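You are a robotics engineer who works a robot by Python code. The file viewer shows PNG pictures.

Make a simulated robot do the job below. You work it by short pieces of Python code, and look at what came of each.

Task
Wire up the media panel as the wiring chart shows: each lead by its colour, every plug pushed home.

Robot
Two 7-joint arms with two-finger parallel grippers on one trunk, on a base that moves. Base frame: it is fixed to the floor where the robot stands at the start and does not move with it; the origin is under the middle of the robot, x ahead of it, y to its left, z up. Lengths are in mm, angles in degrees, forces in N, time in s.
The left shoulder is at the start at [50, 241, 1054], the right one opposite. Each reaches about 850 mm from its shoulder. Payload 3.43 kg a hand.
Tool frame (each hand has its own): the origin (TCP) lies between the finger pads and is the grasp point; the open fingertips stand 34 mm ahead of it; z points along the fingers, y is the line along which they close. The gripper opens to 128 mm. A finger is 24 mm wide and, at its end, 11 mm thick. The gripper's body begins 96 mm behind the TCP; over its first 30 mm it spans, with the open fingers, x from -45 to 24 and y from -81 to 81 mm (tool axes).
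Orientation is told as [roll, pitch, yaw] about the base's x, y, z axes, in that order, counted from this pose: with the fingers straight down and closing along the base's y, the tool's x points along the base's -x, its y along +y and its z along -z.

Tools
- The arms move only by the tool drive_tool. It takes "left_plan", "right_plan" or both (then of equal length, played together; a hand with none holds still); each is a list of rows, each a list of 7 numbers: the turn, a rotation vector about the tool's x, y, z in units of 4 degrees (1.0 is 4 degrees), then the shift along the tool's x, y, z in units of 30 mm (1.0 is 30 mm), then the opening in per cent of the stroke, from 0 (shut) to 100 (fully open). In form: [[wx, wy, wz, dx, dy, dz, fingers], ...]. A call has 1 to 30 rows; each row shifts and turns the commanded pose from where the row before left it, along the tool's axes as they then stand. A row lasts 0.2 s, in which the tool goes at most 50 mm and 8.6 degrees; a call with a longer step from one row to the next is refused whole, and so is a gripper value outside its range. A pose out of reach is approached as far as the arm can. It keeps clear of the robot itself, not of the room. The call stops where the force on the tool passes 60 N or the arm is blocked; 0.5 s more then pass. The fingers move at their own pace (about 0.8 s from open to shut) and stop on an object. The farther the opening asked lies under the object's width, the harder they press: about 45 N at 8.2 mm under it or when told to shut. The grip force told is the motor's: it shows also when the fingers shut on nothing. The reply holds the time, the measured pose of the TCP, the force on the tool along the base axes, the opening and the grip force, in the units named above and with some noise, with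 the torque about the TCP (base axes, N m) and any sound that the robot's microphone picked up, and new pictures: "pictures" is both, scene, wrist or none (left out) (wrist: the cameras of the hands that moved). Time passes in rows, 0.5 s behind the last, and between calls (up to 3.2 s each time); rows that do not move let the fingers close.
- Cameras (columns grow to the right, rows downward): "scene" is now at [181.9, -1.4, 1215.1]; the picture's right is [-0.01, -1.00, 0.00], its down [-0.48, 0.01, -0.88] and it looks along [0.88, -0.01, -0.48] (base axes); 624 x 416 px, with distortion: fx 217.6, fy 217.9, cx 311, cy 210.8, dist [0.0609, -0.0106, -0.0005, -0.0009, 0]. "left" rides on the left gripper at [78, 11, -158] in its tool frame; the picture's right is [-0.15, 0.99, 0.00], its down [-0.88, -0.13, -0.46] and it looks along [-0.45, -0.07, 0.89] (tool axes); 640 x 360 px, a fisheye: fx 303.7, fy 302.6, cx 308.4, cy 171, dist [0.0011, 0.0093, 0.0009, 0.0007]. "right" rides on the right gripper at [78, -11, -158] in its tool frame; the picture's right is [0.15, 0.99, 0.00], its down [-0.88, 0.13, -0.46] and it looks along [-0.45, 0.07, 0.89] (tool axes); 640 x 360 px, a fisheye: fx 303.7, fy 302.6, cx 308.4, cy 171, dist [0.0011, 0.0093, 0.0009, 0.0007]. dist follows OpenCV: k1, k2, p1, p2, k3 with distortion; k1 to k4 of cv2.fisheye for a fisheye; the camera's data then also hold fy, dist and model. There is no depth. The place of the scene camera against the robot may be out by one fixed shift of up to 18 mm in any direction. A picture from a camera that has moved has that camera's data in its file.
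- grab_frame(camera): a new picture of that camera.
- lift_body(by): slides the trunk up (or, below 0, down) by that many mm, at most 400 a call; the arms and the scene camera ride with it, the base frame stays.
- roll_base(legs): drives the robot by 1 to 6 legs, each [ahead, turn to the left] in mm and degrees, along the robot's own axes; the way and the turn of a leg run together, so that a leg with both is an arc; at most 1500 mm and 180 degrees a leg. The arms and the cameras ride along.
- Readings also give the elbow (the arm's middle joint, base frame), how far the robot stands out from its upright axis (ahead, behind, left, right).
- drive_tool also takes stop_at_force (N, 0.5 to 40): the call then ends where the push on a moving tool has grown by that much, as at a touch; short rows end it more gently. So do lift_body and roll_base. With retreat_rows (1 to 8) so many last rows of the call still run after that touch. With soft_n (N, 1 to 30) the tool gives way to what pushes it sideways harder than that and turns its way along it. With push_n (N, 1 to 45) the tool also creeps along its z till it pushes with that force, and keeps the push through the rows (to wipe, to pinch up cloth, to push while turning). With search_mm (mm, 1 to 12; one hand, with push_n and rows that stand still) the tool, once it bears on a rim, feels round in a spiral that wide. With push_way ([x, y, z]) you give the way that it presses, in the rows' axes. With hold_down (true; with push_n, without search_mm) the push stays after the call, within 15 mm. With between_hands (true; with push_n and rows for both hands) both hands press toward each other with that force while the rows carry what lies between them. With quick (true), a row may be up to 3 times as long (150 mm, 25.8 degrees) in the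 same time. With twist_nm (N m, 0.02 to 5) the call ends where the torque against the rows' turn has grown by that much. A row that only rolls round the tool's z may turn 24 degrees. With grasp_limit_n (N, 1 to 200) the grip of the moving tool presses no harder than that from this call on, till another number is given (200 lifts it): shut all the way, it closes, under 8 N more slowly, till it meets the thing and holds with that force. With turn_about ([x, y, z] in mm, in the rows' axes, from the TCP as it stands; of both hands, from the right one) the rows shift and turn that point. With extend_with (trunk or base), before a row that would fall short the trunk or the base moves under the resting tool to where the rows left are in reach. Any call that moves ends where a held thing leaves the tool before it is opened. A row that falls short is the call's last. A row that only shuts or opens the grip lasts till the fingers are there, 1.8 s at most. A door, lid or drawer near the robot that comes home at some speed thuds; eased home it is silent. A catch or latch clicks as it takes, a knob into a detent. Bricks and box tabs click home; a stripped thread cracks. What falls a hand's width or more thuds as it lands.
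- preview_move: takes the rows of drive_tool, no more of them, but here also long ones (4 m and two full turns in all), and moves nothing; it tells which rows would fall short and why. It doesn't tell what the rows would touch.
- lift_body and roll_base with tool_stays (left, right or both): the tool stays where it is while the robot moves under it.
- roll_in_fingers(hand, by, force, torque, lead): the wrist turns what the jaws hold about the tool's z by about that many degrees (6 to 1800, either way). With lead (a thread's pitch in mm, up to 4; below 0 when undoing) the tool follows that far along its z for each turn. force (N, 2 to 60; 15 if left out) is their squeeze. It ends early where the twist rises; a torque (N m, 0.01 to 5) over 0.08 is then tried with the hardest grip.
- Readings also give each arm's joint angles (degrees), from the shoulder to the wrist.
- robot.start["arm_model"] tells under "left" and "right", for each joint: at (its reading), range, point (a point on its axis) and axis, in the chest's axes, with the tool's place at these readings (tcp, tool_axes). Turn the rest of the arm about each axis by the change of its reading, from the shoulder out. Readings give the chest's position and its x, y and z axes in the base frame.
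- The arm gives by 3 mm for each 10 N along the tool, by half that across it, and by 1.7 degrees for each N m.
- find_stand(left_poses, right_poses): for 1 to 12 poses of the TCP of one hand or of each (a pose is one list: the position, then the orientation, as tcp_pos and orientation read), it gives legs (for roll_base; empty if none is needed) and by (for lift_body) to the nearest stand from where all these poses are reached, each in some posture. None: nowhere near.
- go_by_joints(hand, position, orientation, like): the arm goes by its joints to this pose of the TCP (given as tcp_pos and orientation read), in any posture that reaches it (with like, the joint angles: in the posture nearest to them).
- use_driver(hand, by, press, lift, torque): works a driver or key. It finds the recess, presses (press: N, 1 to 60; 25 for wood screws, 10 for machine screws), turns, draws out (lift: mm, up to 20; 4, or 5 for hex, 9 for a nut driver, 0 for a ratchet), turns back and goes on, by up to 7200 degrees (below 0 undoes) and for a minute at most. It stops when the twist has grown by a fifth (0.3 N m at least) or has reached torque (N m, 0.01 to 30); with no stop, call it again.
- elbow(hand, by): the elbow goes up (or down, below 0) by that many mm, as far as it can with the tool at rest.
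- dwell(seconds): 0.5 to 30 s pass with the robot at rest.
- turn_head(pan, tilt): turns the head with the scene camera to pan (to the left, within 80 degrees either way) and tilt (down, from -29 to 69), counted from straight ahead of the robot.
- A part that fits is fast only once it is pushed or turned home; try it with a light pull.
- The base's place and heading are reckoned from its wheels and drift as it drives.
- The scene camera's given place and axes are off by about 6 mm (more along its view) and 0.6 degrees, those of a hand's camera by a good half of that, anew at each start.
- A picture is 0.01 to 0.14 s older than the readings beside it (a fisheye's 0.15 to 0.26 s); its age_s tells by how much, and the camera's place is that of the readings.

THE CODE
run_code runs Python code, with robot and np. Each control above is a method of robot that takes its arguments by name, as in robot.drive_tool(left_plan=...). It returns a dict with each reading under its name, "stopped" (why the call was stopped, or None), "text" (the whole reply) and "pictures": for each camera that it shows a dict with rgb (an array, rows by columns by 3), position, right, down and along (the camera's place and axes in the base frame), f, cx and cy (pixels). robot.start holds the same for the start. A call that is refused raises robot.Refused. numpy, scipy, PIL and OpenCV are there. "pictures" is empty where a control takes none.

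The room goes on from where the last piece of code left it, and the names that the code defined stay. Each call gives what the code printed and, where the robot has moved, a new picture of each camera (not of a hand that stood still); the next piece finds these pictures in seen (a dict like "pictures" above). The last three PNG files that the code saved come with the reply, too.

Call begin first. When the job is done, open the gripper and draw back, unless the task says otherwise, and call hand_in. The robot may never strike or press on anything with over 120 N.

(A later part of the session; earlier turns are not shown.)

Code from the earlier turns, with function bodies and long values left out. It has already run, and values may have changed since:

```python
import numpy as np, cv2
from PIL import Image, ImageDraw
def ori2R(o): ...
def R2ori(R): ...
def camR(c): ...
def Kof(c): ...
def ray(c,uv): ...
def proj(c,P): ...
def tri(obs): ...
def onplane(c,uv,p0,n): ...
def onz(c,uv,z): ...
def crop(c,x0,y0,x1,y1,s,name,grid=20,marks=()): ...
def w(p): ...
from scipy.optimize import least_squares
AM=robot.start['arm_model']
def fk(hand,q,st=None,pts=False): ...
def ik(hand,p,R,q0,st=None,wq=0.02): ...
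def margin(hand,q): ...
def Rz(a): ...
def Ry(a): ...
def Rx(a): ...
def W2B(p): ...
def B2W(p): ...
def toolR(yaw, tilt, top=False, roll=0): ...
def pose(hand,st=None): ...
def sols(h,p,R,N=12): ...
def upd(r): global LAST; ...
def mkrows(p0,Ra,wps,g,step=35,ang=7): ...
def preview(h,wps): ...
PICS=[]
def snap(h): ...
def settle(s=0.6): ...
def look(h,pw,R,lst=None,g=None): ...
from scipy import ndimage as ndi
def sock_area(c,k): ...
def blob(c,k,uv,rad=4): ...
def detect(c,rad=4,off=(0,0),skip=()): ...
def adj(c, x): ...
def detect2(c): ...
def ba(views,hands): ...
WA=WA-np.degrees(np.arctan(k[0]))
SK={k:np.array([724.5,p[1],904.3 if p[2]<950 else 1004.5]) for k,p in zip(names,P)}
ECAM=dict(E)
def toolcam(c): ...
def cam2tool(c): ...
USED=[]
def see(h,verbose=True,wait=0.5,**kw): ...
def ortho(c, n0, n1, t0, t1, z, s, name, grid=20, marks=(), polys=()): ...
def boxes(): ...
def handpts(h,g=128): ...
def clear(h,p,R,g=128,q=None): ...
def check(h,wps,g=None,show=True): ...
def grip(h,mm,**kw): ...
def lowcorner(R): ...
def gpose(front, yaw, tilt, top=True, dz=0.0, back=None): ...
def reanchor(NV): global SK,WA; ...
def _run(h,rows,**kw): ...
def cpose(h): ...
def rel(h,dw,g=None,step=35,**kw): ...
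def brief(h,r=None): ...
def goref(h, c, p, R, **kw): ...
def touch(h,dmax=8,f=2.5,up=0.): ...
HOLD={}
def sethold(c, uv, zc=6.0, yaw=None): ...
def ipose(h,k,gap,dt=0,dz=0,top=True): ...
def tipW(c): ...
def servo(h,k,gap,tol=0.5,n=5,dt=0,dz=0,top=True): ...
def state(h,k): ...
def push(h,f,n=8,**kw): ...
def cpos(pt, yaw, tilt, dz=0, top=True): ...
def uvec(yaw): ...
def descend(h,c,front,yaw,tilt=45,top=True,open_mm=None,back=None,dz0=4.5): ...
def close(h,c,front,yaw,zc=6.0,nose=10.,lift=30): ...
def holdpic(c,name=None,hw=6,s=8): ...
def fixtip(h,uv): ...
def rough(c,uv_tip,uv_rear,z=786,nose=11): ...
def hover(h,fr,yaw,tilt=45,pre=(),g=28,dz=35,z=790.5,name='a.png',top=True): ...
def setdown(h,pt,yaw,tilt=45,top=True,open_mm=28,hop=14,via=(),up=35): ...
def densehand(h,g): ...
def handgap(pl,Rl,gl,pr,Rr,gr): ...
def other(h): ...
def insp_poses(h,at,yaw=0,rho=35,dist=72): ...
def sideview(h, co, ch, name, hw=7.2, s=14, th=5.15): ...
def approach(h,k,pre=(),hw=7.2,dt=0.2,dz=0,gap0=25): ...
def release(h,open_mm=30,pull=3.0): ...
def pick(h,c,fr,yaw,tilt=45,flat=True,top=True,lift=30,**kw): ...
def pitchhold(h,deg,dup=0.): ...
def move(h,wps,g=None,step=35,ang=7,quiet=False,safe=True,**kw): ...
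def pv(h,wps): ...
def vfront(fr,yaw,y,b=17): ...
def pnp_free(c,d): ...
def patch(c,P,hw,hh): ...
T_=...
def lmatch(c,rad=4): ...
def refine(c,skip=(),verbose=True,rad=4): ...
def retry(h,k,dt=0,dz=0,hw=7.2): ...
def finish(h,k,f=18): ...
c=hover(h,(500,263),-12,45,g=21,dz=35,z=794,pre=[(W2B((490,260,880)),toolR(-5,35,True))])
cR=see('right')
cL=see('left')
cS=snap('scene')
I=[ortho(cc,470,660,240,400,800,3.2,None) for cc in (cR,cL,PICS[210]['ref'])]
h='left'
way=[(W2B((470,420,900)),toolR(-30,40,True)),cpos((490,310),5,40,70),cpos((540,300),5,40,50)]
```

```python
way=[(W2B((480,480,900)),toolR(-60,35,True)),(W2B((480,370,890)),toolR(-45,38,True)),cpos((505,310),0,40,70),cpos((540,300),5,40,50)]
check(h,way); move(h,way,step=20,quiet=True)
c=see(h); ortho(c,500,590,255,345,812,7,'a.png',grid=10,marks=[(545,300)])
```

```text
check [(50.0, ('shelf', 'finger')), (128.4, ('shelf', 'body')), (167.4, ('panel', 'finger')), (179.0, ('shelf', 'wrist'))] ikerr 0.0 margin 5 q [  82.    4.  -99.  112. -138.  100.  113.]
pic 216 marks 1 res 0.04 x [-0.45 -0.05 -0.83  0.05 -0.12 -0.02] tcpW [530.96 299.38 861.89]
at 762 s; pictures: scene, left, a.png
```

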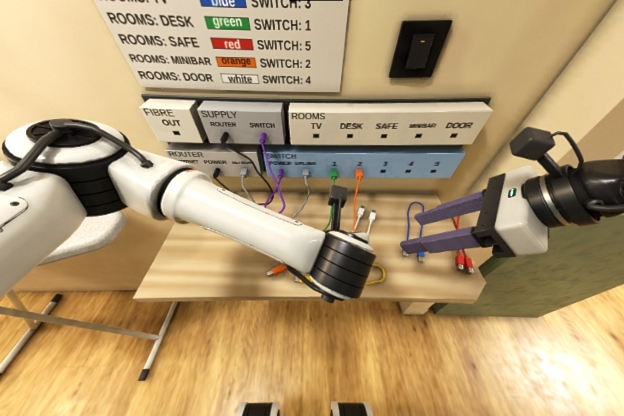

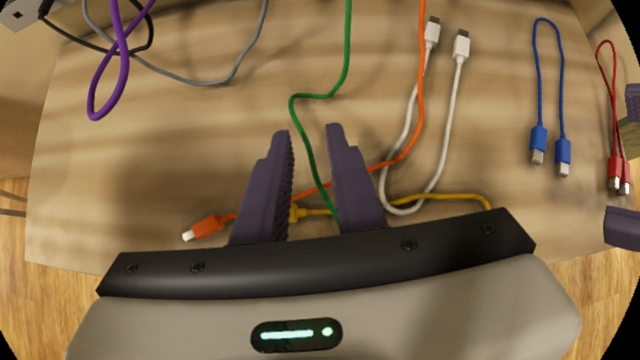

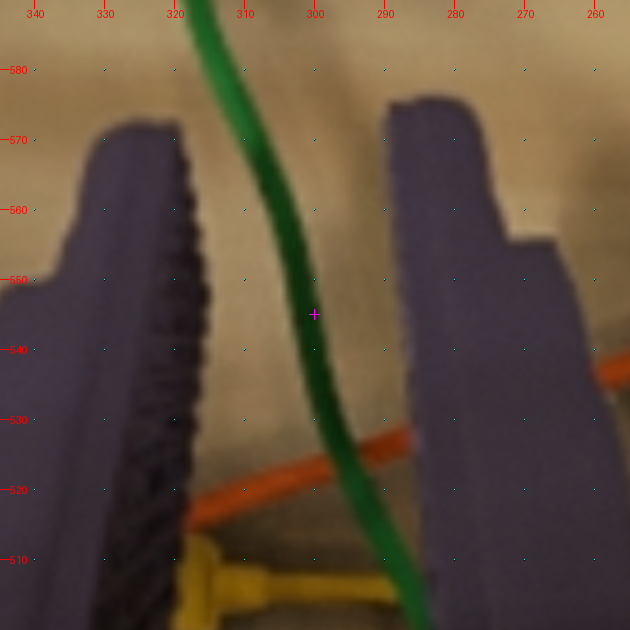

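```python
goref(h,c,*cpos((543,301),8,40,20),step=6,quiet=True,stop_at_force=3)
grip(h,0); brief(h)
move(h,[cpos((535,305),0,40,60),cpos((510,330),-20,40,125)],step=8,stop_at_force=3); settle(1)
cR=see('right',verbose=False); crop(cR,160,0,360,120,5,'a.png')
```

```text
left W[528.4 299.9 835.7] F[-0.1  0.1  0.4] w3.2 g45.6 q[  84    1 -106  108 -136   96  120] elb[ 457.  560. 1090.]
left W[498.9 333.1 938. ] F[-0.1 -0.3 -0.8] w3.2 g45.0 q[  97   22  -98  133 -130   84   96] elb[ 444.  671. 1163.]
   err 1.6 mm 0.2 deg
at 771 s; pictures: scene, left, a.png
```

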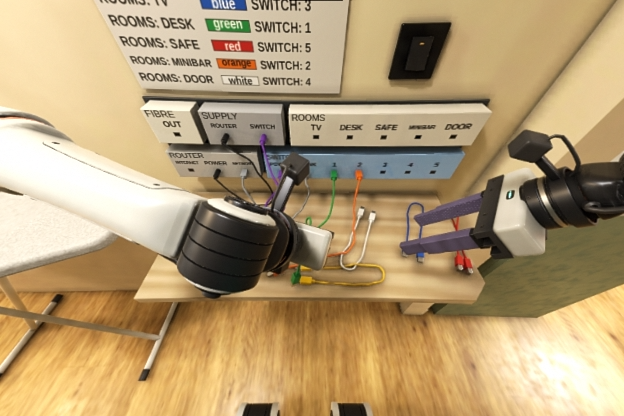

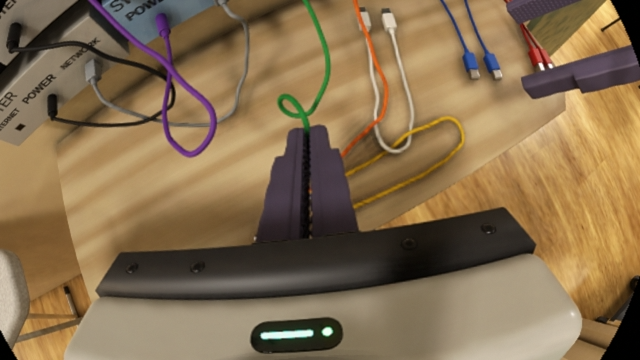

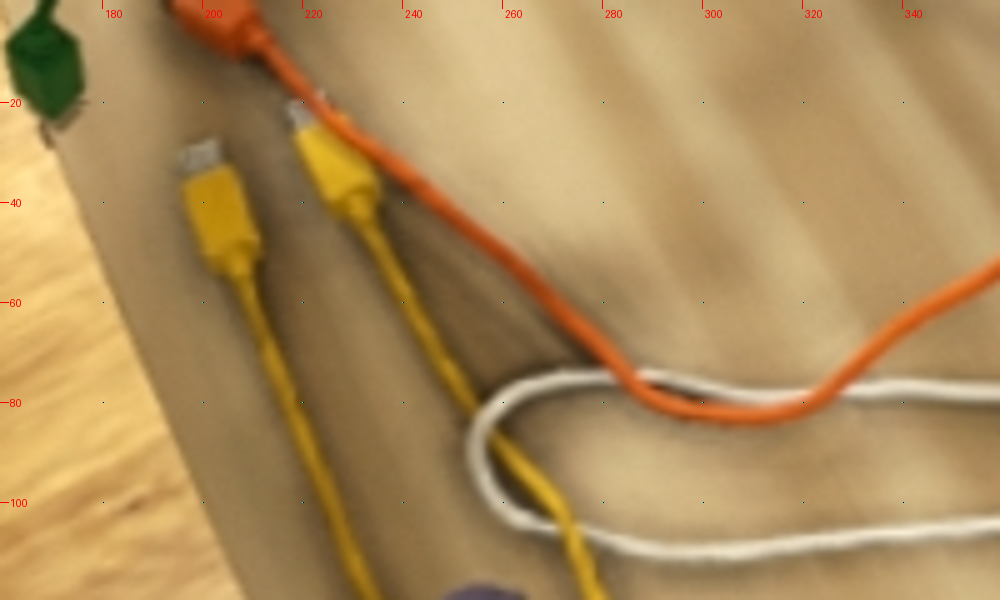

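```python
cS=snap('scene'); print('plug',B2W(tri([(cS,(296,277)),(cR,(169,13))])[0]),'corner',B2W(pose(h)[0]+lowcorner(pose(h)[1])))
way=[cpos((500,390),-50,40,120),cpos((510,460),-75,40,110),cpos((535,475),-80,40,80)]
check(h,way); move(h,way,step=10,stop_at_force=3); settle(1)
cS=snap('scene'); crop(cS,150,160,380,300,4.5,'a.png')
```

```text
plug [455.29 359.07 844.59] corner [510.7  328.45 904.12]
check [(80.0, ('shelf', 'finger')), (119.5, ('panel', 'body')), (158.4, ('shelf', 'body')), (160.0, ('wall', 'body'))] ikerr 0.0 margin 5 q [  89.   65. -100.  114.  -68.   48.  -44.]
left W[532.8 487.7 894.1] F[ 0.6 -0.9 -0.4] w2.9 g45.3 q[  95   65 -108  114  -65   45  -45] elb[ 299.  846. 1141.]
   err 0.4 mm 0.1 deg
at 780 s; pictures: scene, left, a.png
```

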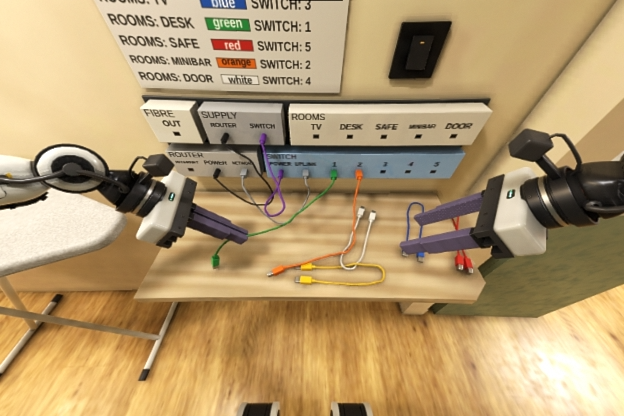

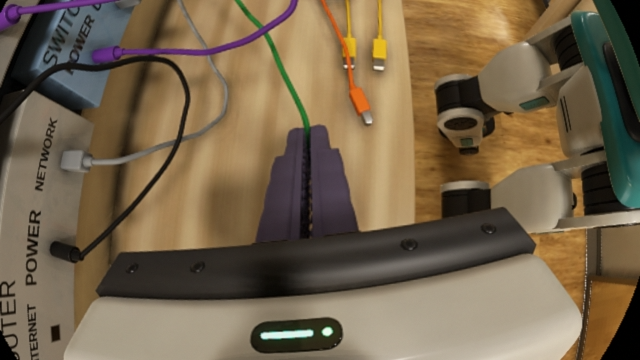

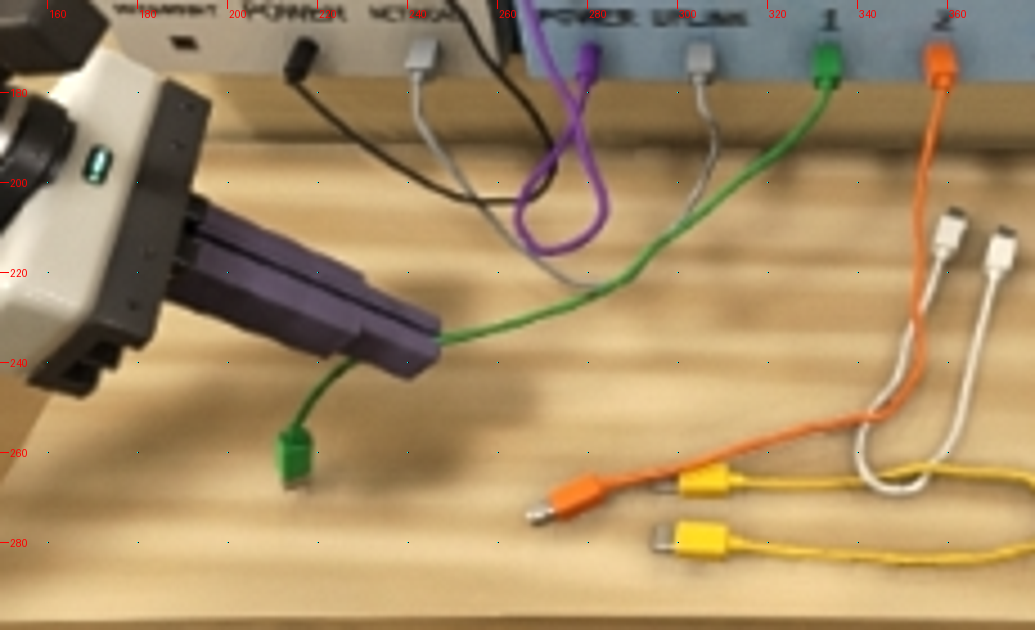

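```python
cs=snap('scene'); cl=snap('left'); cr=snap('right')
Image.fromarray(cs['rgb']).resize((1248,832),Image.LANCZOS).save('a.png')
Image.fromarray(cl['rgb']).resize((1280,720),Image.LANCZOS).save('b.png')
Image.fromarray(cr['rgb']).resize((1280,720),Image.LANCZOS).save('c.png')
brief('left'); brief('right')
```

```text
left W[532.7 487.6 894.1] F[ 0.9 -0.  -0.1] w2.9 g44.8 q[  95   65 -108  114  -66   45  -45] elb[ 299.  846. 1141.]
right W[499.2 109.9 948.1] F[-0.  -0.2  0.7] w69.9 g0.1 q[ 120   82 -120  131  -82   52   -8] elb[ 205. -215. 1154.]
at 780 s; pictures: a.png, b.png, c.png
```

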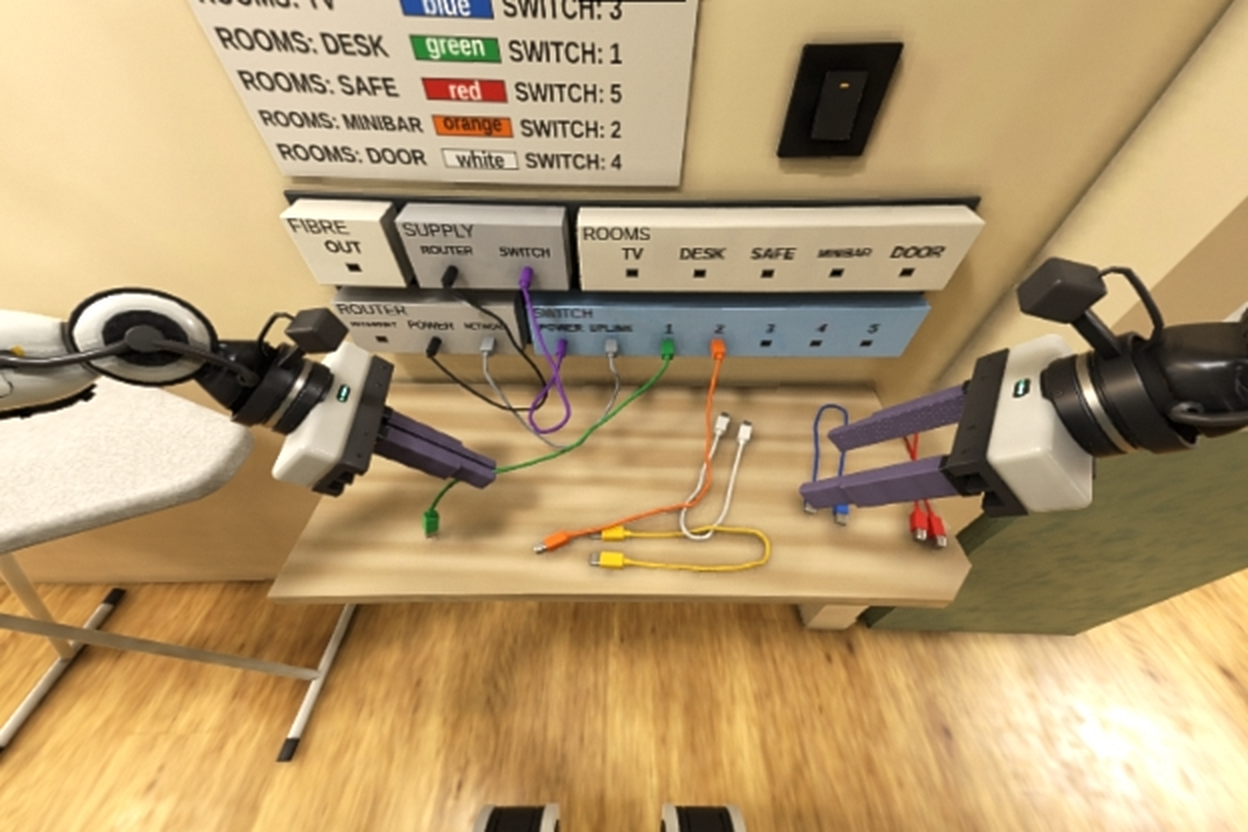

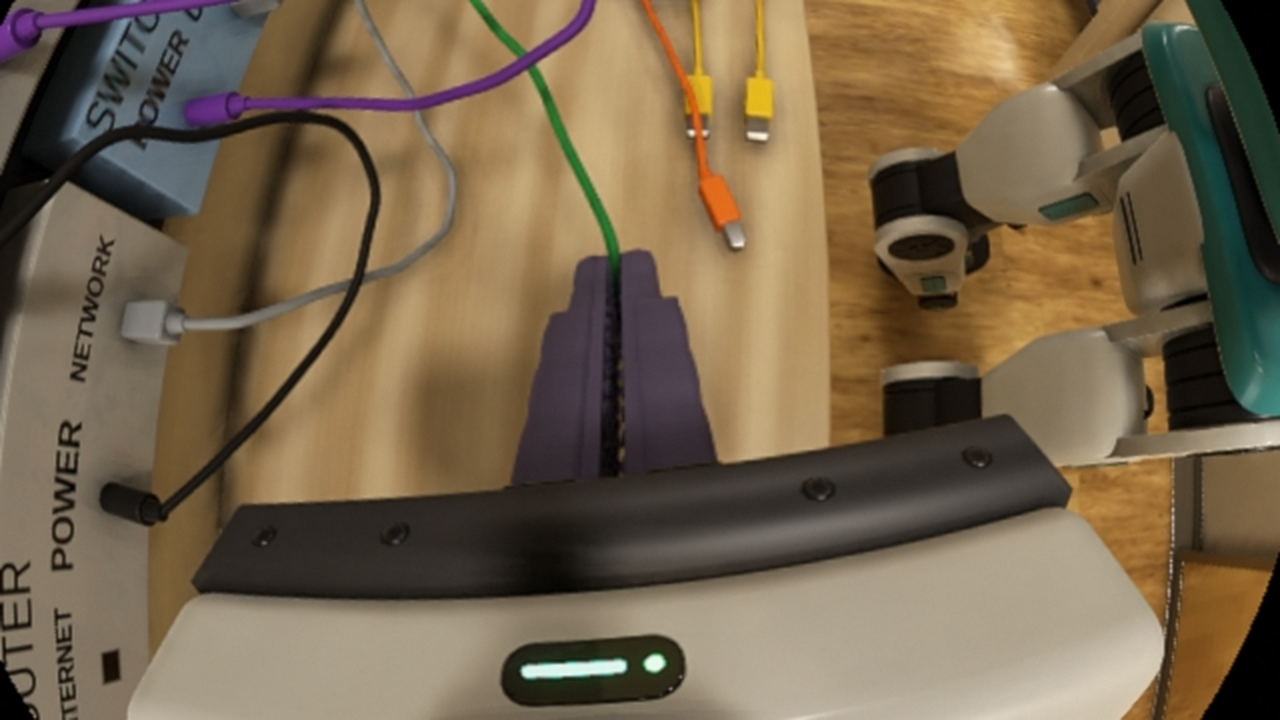

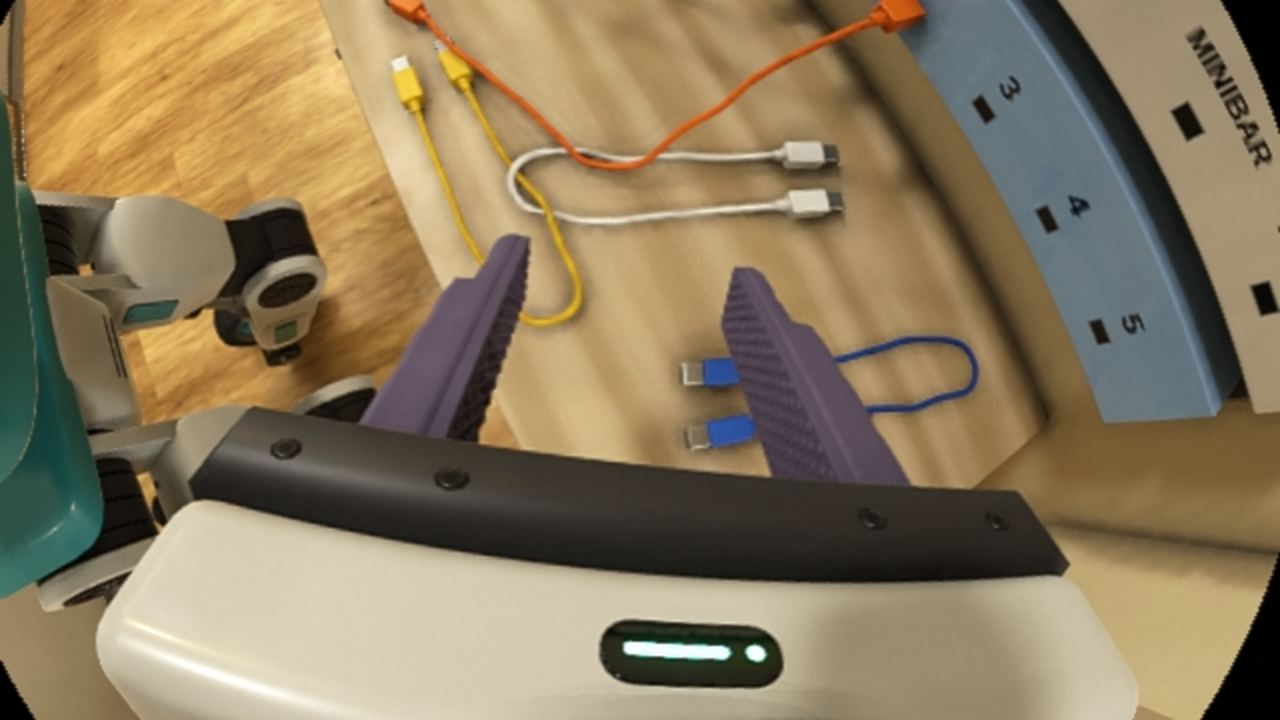

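```python
h='left'
move(h,[cpos((538,465),-80,40,55),cpos((542,445),-80,40,25),cpos((545,430),-80,40,9)],step=8,quiet=True)
brief(h)
cs=snap('scene'); crop(cs,170,190,400,310,5,'a.png',grid=0)
cr=snap('right')
```

```text
left W[542.4 442.  824.1] F[0.3 0.2 0.2] w3.0 g45.0 q[  87   54 -110  109  -73   35  -40] elb[ 346.  814. 1110.]
at 783 s; pictures: scene, left, a.png
```

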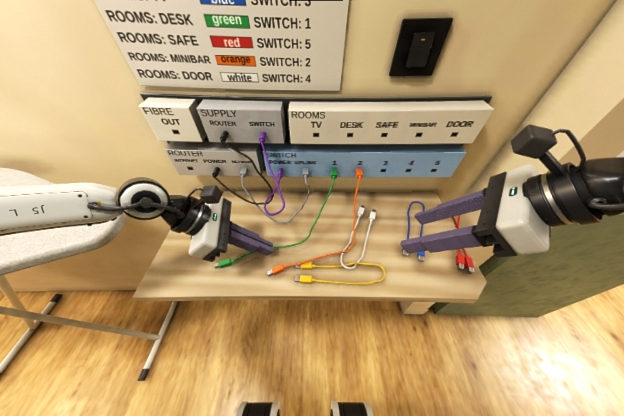

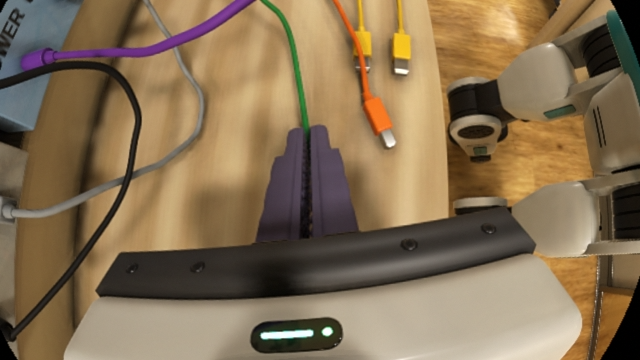

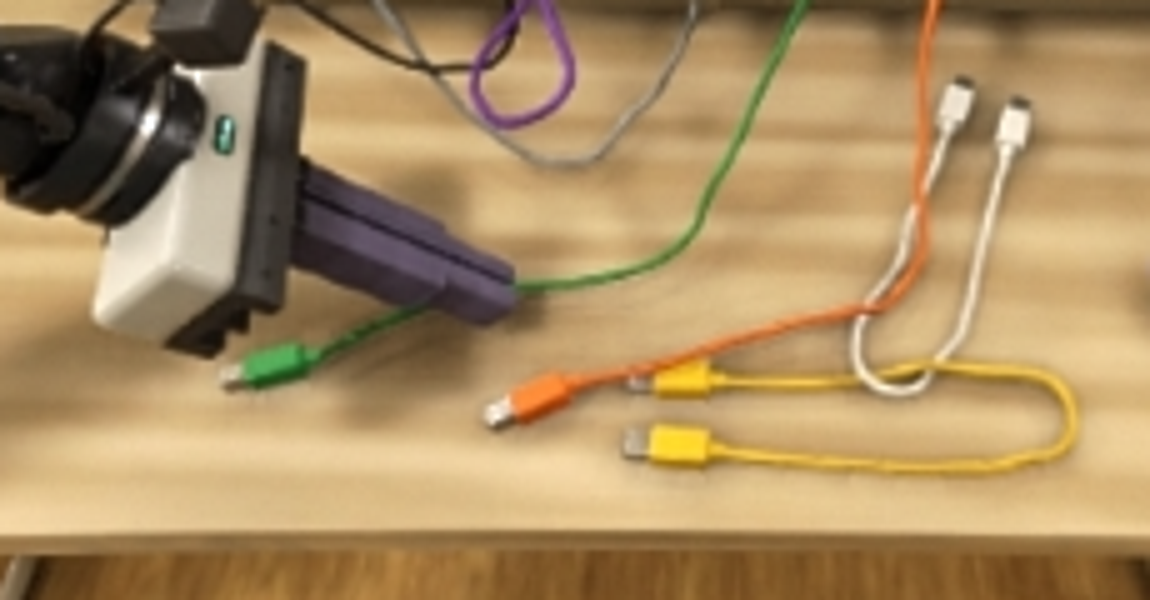

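```python
move(h,[cpos((537,428),-95,40,7)],step=6,ang=4,quiet=True); brief(h)
cs=snap('scene'); I1=crop(cs,190,220,330,300,6,None,grid=0)
grip(h,22); rel(h,(-10,20,40),step=8); brief(h)
cs=snap('scene'); I2=crop(cs,190,220,330,300,6,None,grid=0)
Image.fromarray(np.vstack([I1,I2])).save('a.png')
```

```text
left W[537.8 440.1 819.1] F[ 0.1 -0.3 -0.3] w3.0 g44.4 q[  84   51 -106  100  -60   46  -64] elb[ 360.  802. 1104.]
left W[528.4 459.8 860.3] F[ 0.6  0.2 -0.7] w22.2 g0.0 q[  88   56 -104  105  -59   51  -62] elb[ 339.  821. 1117.]
at 786 s; pictures: scene, left, a.png
```

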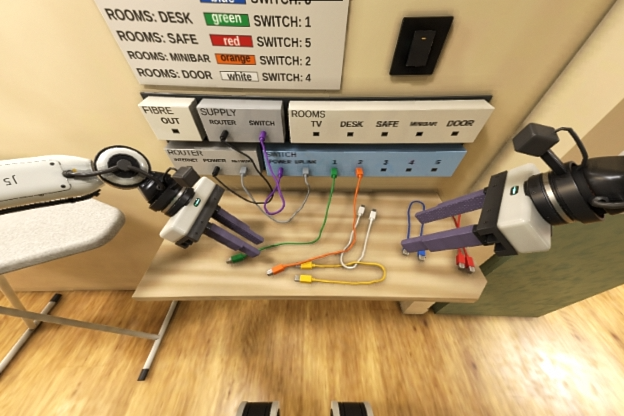

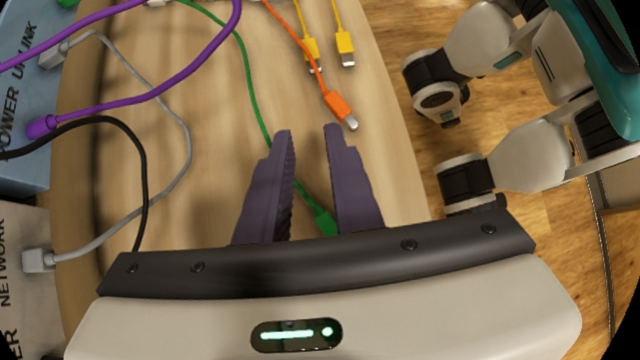

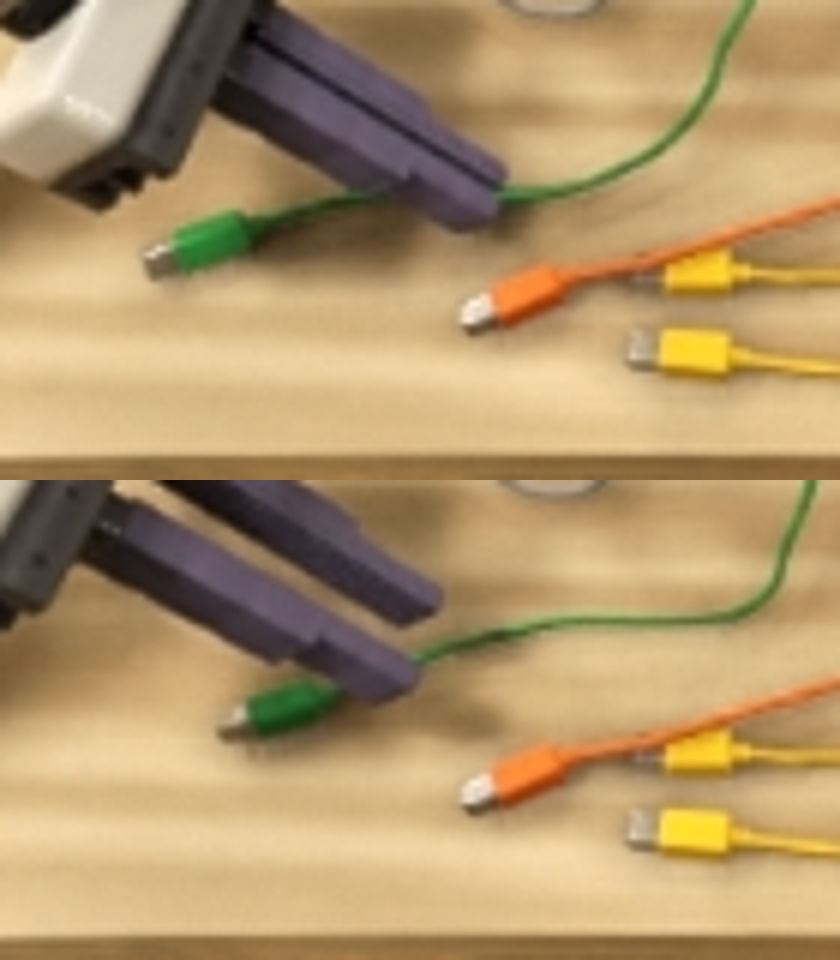

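```python
move(h,[cpos((490,540),-90,40,70),cpos((480,600),-80,40,110)],step=15,quiet=True); brief(h)
c=see(h); cs=snap('scene')
ortho(c,450,570,360,560,786,5,'a.png',grid=20)
```

```text
left W[475.4 612.5 923.9] F[0.1 0.7 0.4] w22.2 g0.0 q[ 93  89 -97 117 -58  64 -62] elb[ 173.  886. 1123.]
pic 227 marks 4 res 0.15 x [ 0.59  0.25 -1.96  0.03 -0.08  0.01] tcpW [475.04 613.64 924.29]
at 789 s; pictures: scene, left, a.png
```

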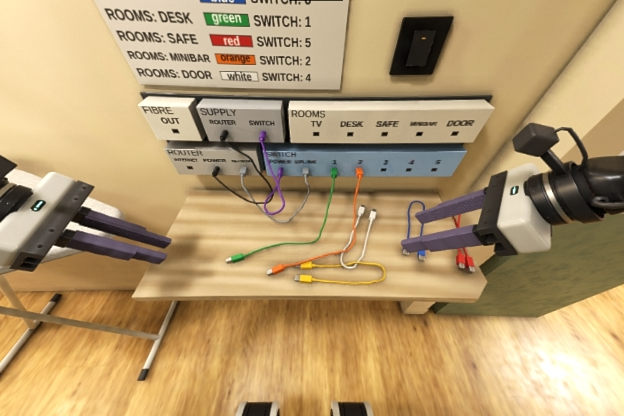

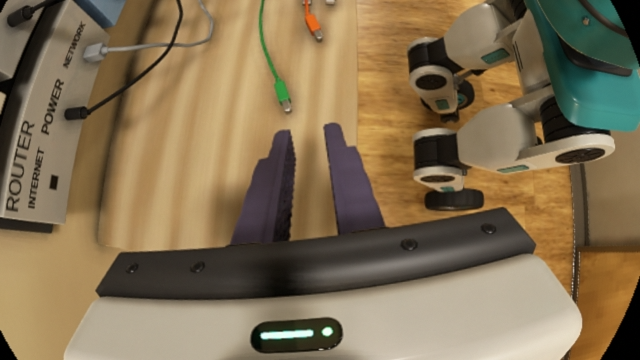

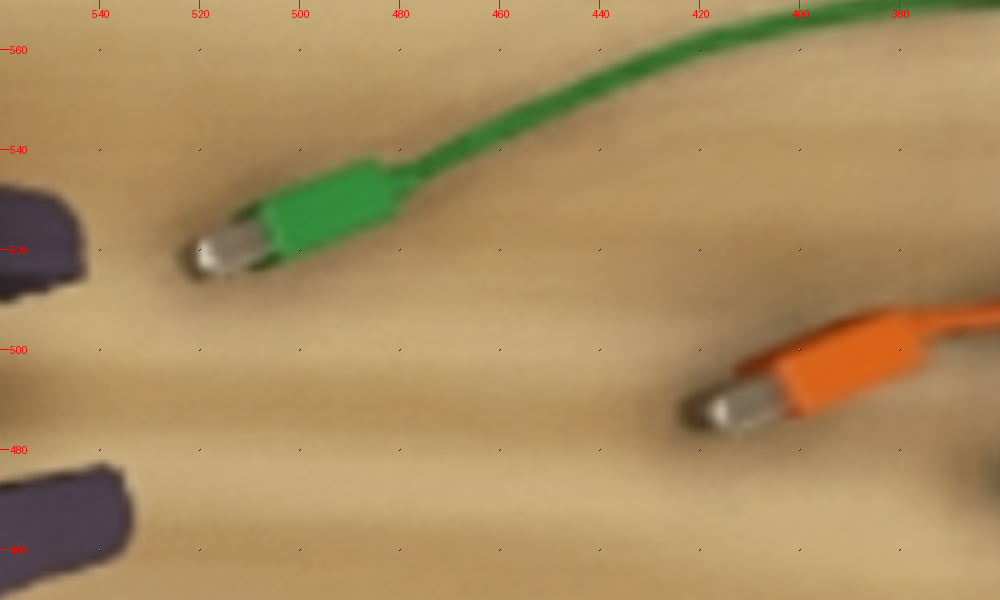

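```python
print(ECAM.keys(), len(PICS))
def hsv(c): return cv2.cvtColor(c['rgb'],cv2.COLOR_RGB2HSV).astype(int)
def cmask(c,col):
    Hh,S,V=hsv(c).transpose(2,0,1)
    if col=='purple': return (Hh>130)&(Hh<165)&(S>110)&(V>70)
    if col=='green': return (Hh>42)&(Hh<75)&(S>90)
    if col=='black': return V<55
    if col=='orange': return (Hh>4)&(Hh<14)&(S>190)&(V>150)
use=[c.get('ref') or adj(c,ECAM[c['hand']]) for c in PICS[-14:]]
print([(c['hand'],c['id']) for c in use])
N_,T_,Z_=np.meshgrid(np.arange(490,700,3.),np.arange(330,600,3.),np.arange(790,1020,3.),indexing='ij')
V_=np.stack([N_,T_,Z_],-1).reshape(-1,3); VB=V_@Rz(WA).T
def carve(col,cs_):
    ok=np.ones(len(V_),bool); cnt=np.zeros(len(V_))
    for c in cs_:
        d=ndi.distance_transform_edt(~cmask(c,col)); uv=proj(c,VB).round().astype(int); Hh,Ww=d.shape
        ins=(uv[:,0]>=0)&(uv[:,0]<Ww)&(uv[:,1]>=0)&(uv[:,1]<(Hh if c['hand']=='scene' else 200))
        dd=d[uv[:,1].clip(0,Hh-1),uv[:,0].clip(0,Ww-1)]
        ok&=~ins|(dd<2.5); cnt+=ins
    return ok,cnt
Image.fromarray(np.vstack([np.hstack([cv2.resize(c['rgb'],(400,240)) for c in use[i:i+4]]) for i in (2,6,10)])).save('a.png')
```

```text
dict_keys(['right', 'left']) 229
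Traceback (most recent call last):
  File "code126", line 9, in <module>
    use=[c.get('ref') or adj(c,ECAM[c['hand']]) for c in PICS[-14:]]
                               ~~~~^^^^^^^^^^^
KeyError: 'scene'
at 789 s; pictures: none, as the robot has not moved
```

```python
def scenefit(c):
    best=None
    for ox in range(-6,7,2):
        for oy in range(-6,7,2):
            d=detect(c,rad=2.5,off=(ox,oy),skip=USED)
            if best is None or len(d)>len(best): best=d
    ks=list(best); Pb=np.array([W2B(SK[k]) for k in ks]); U=np.array([best[k] for k in ks])
    s=least_squares(lambda x:np.r_[(proj(adj(c,x),Pb)-U).ravel()/0.25,x[:3]/8,x[3:]/0.5],np.zeros(6))
    print(ks,s.x,np.abs(s.fun[:-6]).max()*.25); return s.x
ECAM['scene']=scenefit(cs)
use=[c.get('ref') or adj(c,ECAM[c['hand']]) for c in PICS[-14:]]
print([(c['hand'],c['id']) for c in use])
N_,T_,Z_=np.meshgrid(np.arange(490,700,3.),np.arange(330,600,3.),np.arange(790,1020,3.),indexing='ij')
V_=np.stack([N_,T_,Z_],-1).reshape(-1,3); VB=V_@Rz(WA).T
def carve(col,cs_):
    ok=np.ones(len(V_),bool); cnt=np.zeros(len(V_))
    for c in cs_:
        d=ndi.distance_transform_edt(~cmask(c,col)); uv=proj(c,VB).round().astype(int); Hh,Ww=d.shape
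        ins=(uv[:,0]>=0)&(uv[:,0]<Ww)&(uv[:,1]>=0)&(uv[:,1]<(Hh if c['hand']=='scene' else 200))
        dd=d[uv[:,1].clip(0,Hh-1),uv[:,0].clip(0,Ww-1)]
        ok&=~ins|(dd<2.5); cnt+=ins
    return ok,cnt
Image.fromarray(np.vstack([np.hstack([cv2.resize(c['rgb'],(400,240)) for c in use[i:i+4]]) for i in (2,6,10)])).save('a.png')
```

```text
['s5', 's4', 's3', 'safe', 'desk', 'tv', 'minibar'] [  8.02  -0.54 -10.48  -0.11   0.45  -0.3 ] 0.11799098865606084
[('scene', 215), ('left', 216), ('right', 217), ('scene', 218), ('scene', 219), ('scene', 220), ('left', 221), ('right', 222), ('scene', 223), ('right', 224), ('scene', 225), ('scene', 226), ('left', 227), ('scene', 228)]
at 789 s; pictures: a.png
```

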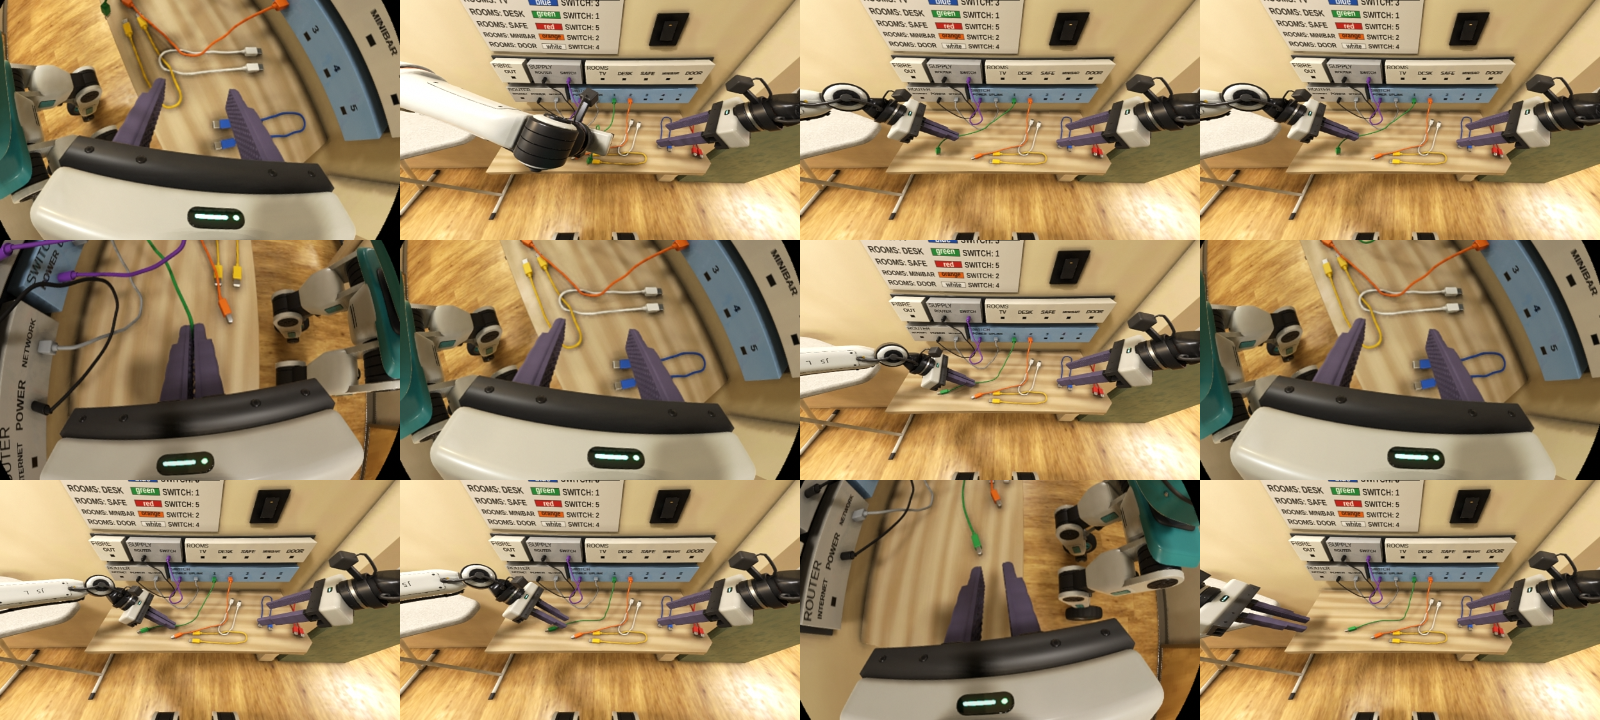

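```python
move('left',[(W2B((440,600,985)),toolR(-60,62,True))],step=20,quiet=True); brief('left')
cl=see('left'); cs=adj(snap('scene'),ECAM['scene'])
sl=adj(seen['left']|{'hand':'left'},ECAM['left']) if False else None
views=[cs,cl,adj(PICS[221],ECAM['left'])]
ok,cnt=carve('purple',views); P=V_[ok&(cnt>=2)]
print(len(P)); 
for n in range(490,700,15):
    Q=P[(P[:,0]>=n)&(P[:,0]<n+15)]
    if len(Q): print(n,len(Q),Q.min(0),Q.max(0))
Image.fromarray(cl['rgb']).resize((1280,720),Image.LANCZOS).save('a.png')
```

```text
left W[438.7 601.1 985.5] F[ 0.2  0.7 -0.2] w22.2 g0.1 q[ 100  114 -105  133  -46   46  -62] elb[  45.  864. 1106.]
pic 229 marks 8 res 0.29 x [-0.29  0.49 -1.7  -0.05 -0.12  0.01] tcpW [438.24 601.79 984.69]
976
535 12 [541. 402. 958.] [547. 408. 964.]
550 10 [550. 402. 958.] [556. 408. 964.]
565 38 [565. 396. 952.] [577. 405. 961.]
580 70 [580. 390. 913.] [592. 423. 961.]
595 85 [595. 387. 907.] [607. 423. 961.]
610 88 [610. 384. 901.] [622. 417. 964.]
625 122 [625. 381. 898.] [637. 417. 964.]
640 140 [640. 381. 895.] [652. 414. 964.]
655 111 [655. 381. 892.] [667. 423. 991.]
670 103 [670. 384. 907.] [ 682.  435. 1009.]
685 197 [685. 393. 895.] [ 697.  438. 1012.]
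at 791 s; pictures: scene, left, a.png
```

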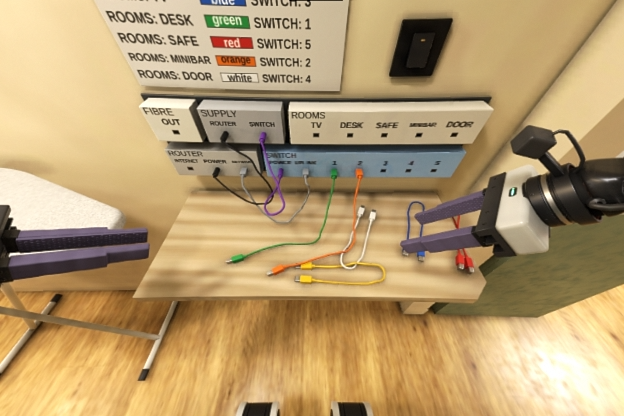

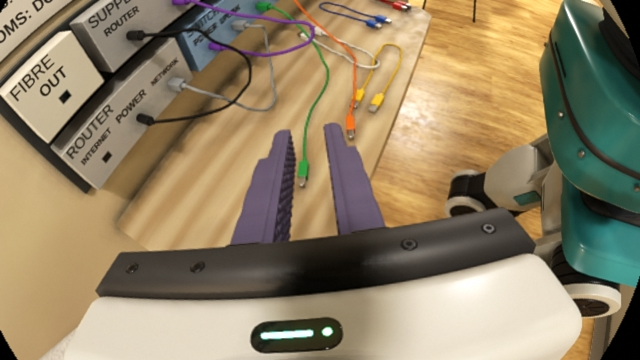

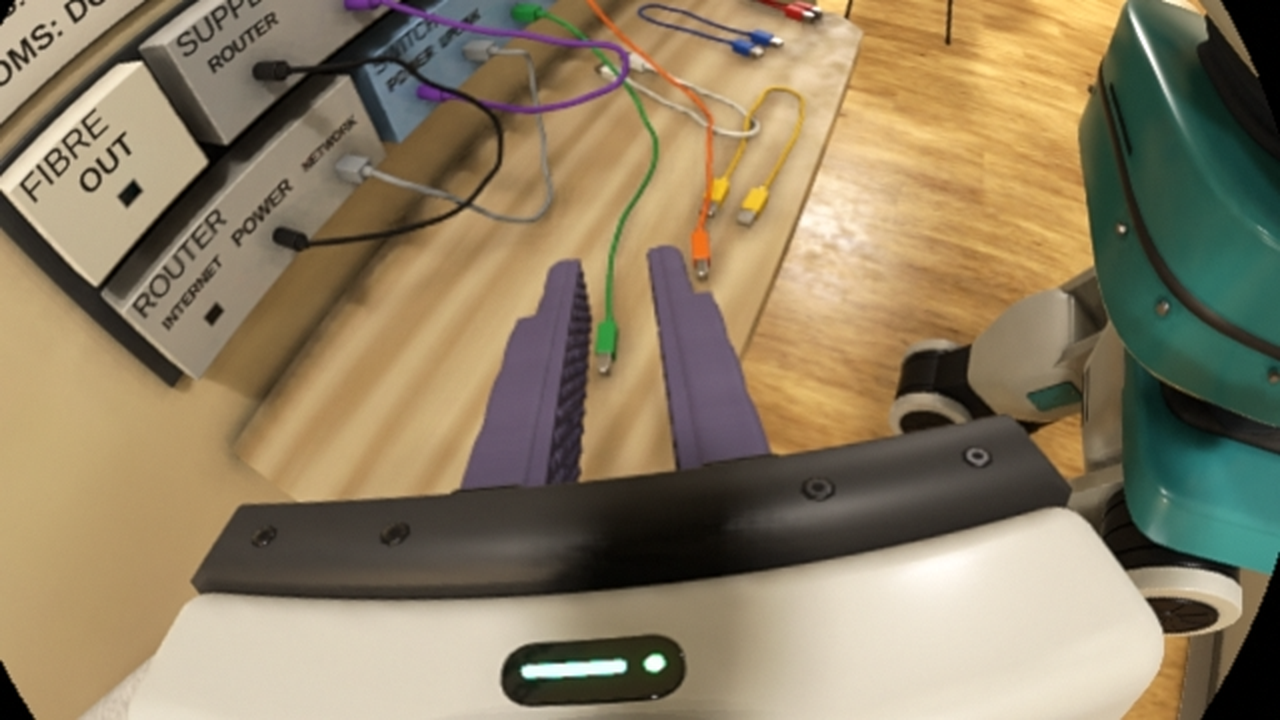

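```python
def poly(P,s=6):
    P=np.array(P,float); return np.vstack([a+(b-a)*np.linspace(0,1,int(np.linalg.norm(b-a)/s)+2)[:,None] for a,b in zip(P[:-1],P[1:])])
uvs={'papex':[(272,215),(313,32)],'gapex':[(283,223),(270,108)]}
for k,(a,b) in uvs.items():
    P,e=tri([(cs,a),(cl,b)]); print(k,B2W(P),e)
LOOPS=np.vstack([poly([(700,430,1004),(640,418,985),(560,403,962),(535,412,950),(545,425,928),(600,412,908),(700,400,904)]),
  poly([(700,334,904),(670,334,890),(620,360,845),(600,395,830),(620,440,850),(700,495,904)])])
def loopgap(h,p,R,g=28,L=None):
    L=LOOPS if L is None else L
    A=densehand(h,g); a=B2W(p+A[:,:3]@R.T); D=np.linalg.norm(a[:,None]-L[None],axis=2)-A[:,3][:,None]
    i,j=np.unravel_index(D.argmin(),D.shape); return round(D.min()),A[i,:3],L[j].round()
fr=(522.5,507)
for yaw in (90,100,110):
    for tilt in (45,55,62):
        p,R=gpose(vfront(fr,111,yaw),yaw,tilt,True,0)
        print(yaw,tilt,loopgap('right',p,R),loopgap('right',p+[0,0,25],R)[0],end=' ')
        check('right',[(W2B((460,300,900)),R),(p,R)],g=22)
for tilt in (45,55,62):
    R=toolR(0,tilt,True,roll=90); p=W2B(SK['desk'])-R@np.array([14,0,50.])
    check('right',[(W2B((560,200,1000)),toolR(30,tilt,True,roll=30)),(p,R)],g=12)
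print(AM['right']['range'])
```

```text
papex [537.28 396.04 941.72] [array([ 0., -1.]), array([1.2, 1. ])]
gapex [643.48 397.46 780.36] [array([-0. ,  0.3]), array([-0.3, -0.3])]
90 45 (10, array([-45.,  81., -96.]), array([612., 373., 839.])) 4 check [(0.0, ('shelf', 'finger')), (68.6, ('shelf', 'body')), (114.9, ('panel', 'body')), (115.5, ('shelf', 'wrist'))] ikerr 0.0 margin 12 q [  85.   13. -111.   89.  -75.   25.  -26.]
90 55 (14, array([-45.,  81., -96.]), array([612., 373., 839.])) 5 check [(0.0, ('shelf', 'finger')), (47.5, ('shelf', 'body')), (88.1, ('shelf', 'wrist')), (114.9, ('panel', 'body'))] ikerr 0.0 margin 12 q [  77.   18. -108.   89.  -63.   18.  -46.]
90 62 (6, array([-10.,  81., -96.]), array([610., 378., 838.])) 8 check [(0.0, ('shelf', 'finger')), (31.9, ('shelf', 'body')), (66.5, ('shelf', 'wrist')), (92.3, ('shelf', 'arm'))] ikerr 0.0 margin 12 q [  70.   21. -102.   88.  -52.   18.  -64.]
100 45 (7, array([  50.,    0., -180.]), array([560., 403., 962.])) 5 check [(0.0, ('shelf', 'finger')), (68.6, ('shelf', 'body')), (89.1, ('panel', 'body')), (108.8, ('panel', 'wrist'))] ikerr 0.0 margin 13 q [  81.   12. -106.   81.  -60.   35.  -51.]
100 55 (6, array([  80.,  -12., -170.]), array([555., 405., 960.])) 5 check [(0.0, ('shelf', 'finger')), (47.5, ('shelf', 'body')), (88.1, ('shelf', 'wrist')), (89.0, ('panel', 'body'))] ikerr 0.0 margin 14 q [  74.   16. -102.   80.  -49.   33.  -68.]
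100 62 (7, array([ -10.,   81., -150.]), array([639., 350., 862.])) 1 check [(0.0, ('shelf', 'finger')), (31.9, ('shelf', 'body')), (66.5, ('shelf', 'wrist')), (91.4, ('panel', 'body'))] ikerr 0.0 margin 14 q [ 69.  17. -99.  77. -41.  34. -81.]
110 45 (0, array([  50.,    0., -180.]), array([565., 404., 964.])) 5 check [(0.0, ('shelf', 'finger')), (66.5, ('panel', 'body')), (68.6, ('shelf', 'body')), (77.7, ('panel', 'wrist'))] ikerr 0.0 margin 15 q [  80.    8. -103.   71.  -52.   47.  -68.]
110 55 (-5, array([  80.,  -12., -170.]), array([560., 403., 962.])) 7 check [(0.0, ('shelf', 'finger')), (47.5, ('shelf', 'body')), (65.0, ('panel', 'body')), (67.9, ('panel', 'wrist'))] ikerr 0.0 margin 15 q [  74.   11. -100.   68.  -42.   47.  -82.]
110 62 (9, array([-10. ,  40.5, -96. ]), array([604., 405., 834.])) 4 check [(0.0, ('shelf', 'finger')), (31.9, ('shelf', 'body')), (62.4, ('panel', 'wrist')), (66.5, ('shelf', 'wrist'))] ikerr 0.0 margin 15 q [ 70.  11. -98.  64. -34.  49. -92.]
check [(12.5, ('panel', 'finger')), (53.0, ('wall', 'finger')), (78.7, ('panel', 'cam')), (88.9, ('sw', 'finger'))] ikerr 0.0 margin 15 q [ 47.  57. -60. 109. -47.  -1.  24.]
check [(14.1, ('panel', 'finger')), (54.6, ('wall', 'finger')), (93.3, ('sw', 'finger')), (112.2, ('panel', 'cam'))] ikerr 0.0 margin 0 q [  28.   46.  -38.  116. -164.   19.  127.]
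check [(14.9, ('panel', 'finger')), (55.4, ('wall', 'finger')), (94.9, ('sw', 'finger')), (120.1, ('shelf', 'arm'))] ikerr 0.0 margin 0 q [  17.   29.  -24.  120. -164.   31.  109.]
[[-66.0, 170.0], [-23.0, 147.0], [-147.0, 147.0], [2.0, 144.0], [-164.0, 164.0], [-115.0, 115.0], [-172.0, 172.0]]
at 791 s; pictures: none, as the robot has not moved
```

```python
LOOPS=np.vstack([poly([(700,430,1004),(640,418,985),(560,392,955),(535,396,942),(545,415,925),(600,412,908),(700,400,904)]),
  poly([(700,334,904),(670,334,890),(650,360,820),(643,397,783),(660,450,830),(700,495,904)])])
for yaw in (88,95,102):
    for tilt in (45,50,55,60):
        p,R=gpose(vfront(fr,111,yaw),yaw,tilt,True,0)
        print(yaw,tilt,loopgap('right',p,R),loopgap('right',p+[0,0,25],R)[0])
def ipose(h,k,gap,dt=0,dz=0,top=True):
    H=HOLD[h]; u=H['u']; tilt=np.degrees(np.arcsin(u[2])); R=toolR(0,tilt,top,roll=H.get('roll',0))
    return W2B(SK[k]+[-gap,dt,dz])-R@H['tip'],R
for tilt in (45,55):
    p,R=gpose(vfront(fr,111,95),95,tilt,True,0)
    R2=toolR(0,tilt,True,roll=90); p2=W2B(SK['desk'])-R2@np.array([14,0,50.])
    way=[(W2B((470,300,880)),R),(W2B((470,480,850)),R),(p,R),(W2B((470,470,850)),R),(W2B((480,330,900)),toolR(70,tilt,True)),(W2B((540,220,990)),toolR(20,tilt,True,roll=30)),(W2B((600,200,1000)),R2),(p2,R2)]
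    print(pv('right',way)); check('right',way,g=20)
```

```text
88 45 (7, array([   0.,    0., -181.]), array([535., 396., 942.])) 7
88 50 (15, array([  80.,  -12., -170.]), array([535., 396., 942.])) 3
88 55 (12, array([  80.,  -12., -170.]), array([535., 396., 942.])) 8
88 60 (14, array([  80.,  -12., -170.]), array([535., 396., 942.])) 16
95 45 (4, array([   0.,    0., -181.]), array([545., 394., 947.])) 5
95 50 (10, array([  80.,  -12., -170.]), array([545., 394., 947.])) 5
95 55 (6, array([  80.,  -12., -170.]), array([545., 394., 947.])) 2
95 60 (9, array([  80.,  -12., -170.]), array([540., 395., 945.])) 7
102 45 (1, array([   0.,    0., -181.]), array([560., 392., 955.])) 0
102 50 (4, array([  24.,   81., -126.]), array([629., 408., 907.])) 7
102 55 (-1, array([  80.,  -12., -170.]), array([555., 393., 952.])) 5
102 60 (3, array([  80.,  -12., -170.]), array([555., 393., 952.])) 7
every row is in reach
check [(0.0, ('shelf', 'finger')), (12.5, ('panel', 'finger')), (53.0, ('wall', 'finger')), (68.6, ('shelf', 'body'))] ikerr 0.0 margin 7 q [  46.   57.  -59.  109. -145.    0.  122.]
every row is in reach
check [(0.0, ('shelf', 'finger')), (14.1, ('panel', 'finger')), (47.5, ('shelf', 'body')), (54.6, ('wall', 'finger'))] ikerr 0.1 margin 0 q [  26.   43.  -34.  116. -158.   20.  118.]
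at 791 s; pictures: scene
```

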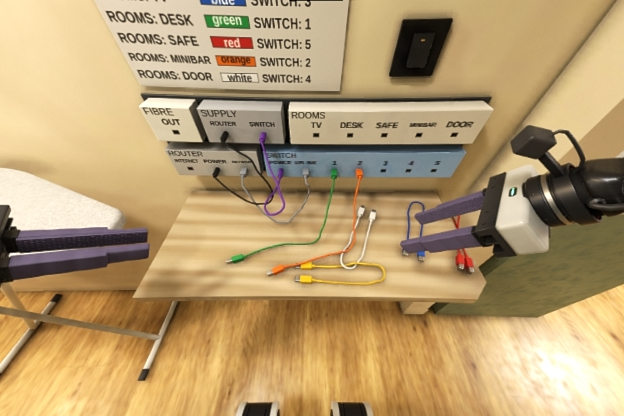

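```python
h='left'
way=[cpos((490,570),-69,42,90),cpos((525,500),-69,42,28)]
print(loopgap(h,*way[-1]))
move(h,way,g=26/1.28,step=20,quiet=True); c=see(h)
ortho(c,490,560,460,530,794,9,'a.png',grid=10,marks=[(522.5,507)])
```

```text
(114, array([ 12., -25.,  34.]), array([660., 450., 830.]))
pic 231 marks 0 res 0.00 x [0. 0. 0. 0. 0. 0.] tcpW [519.87 513.52 838.96]
at 794 s; pictures: scene, left, a.png
```

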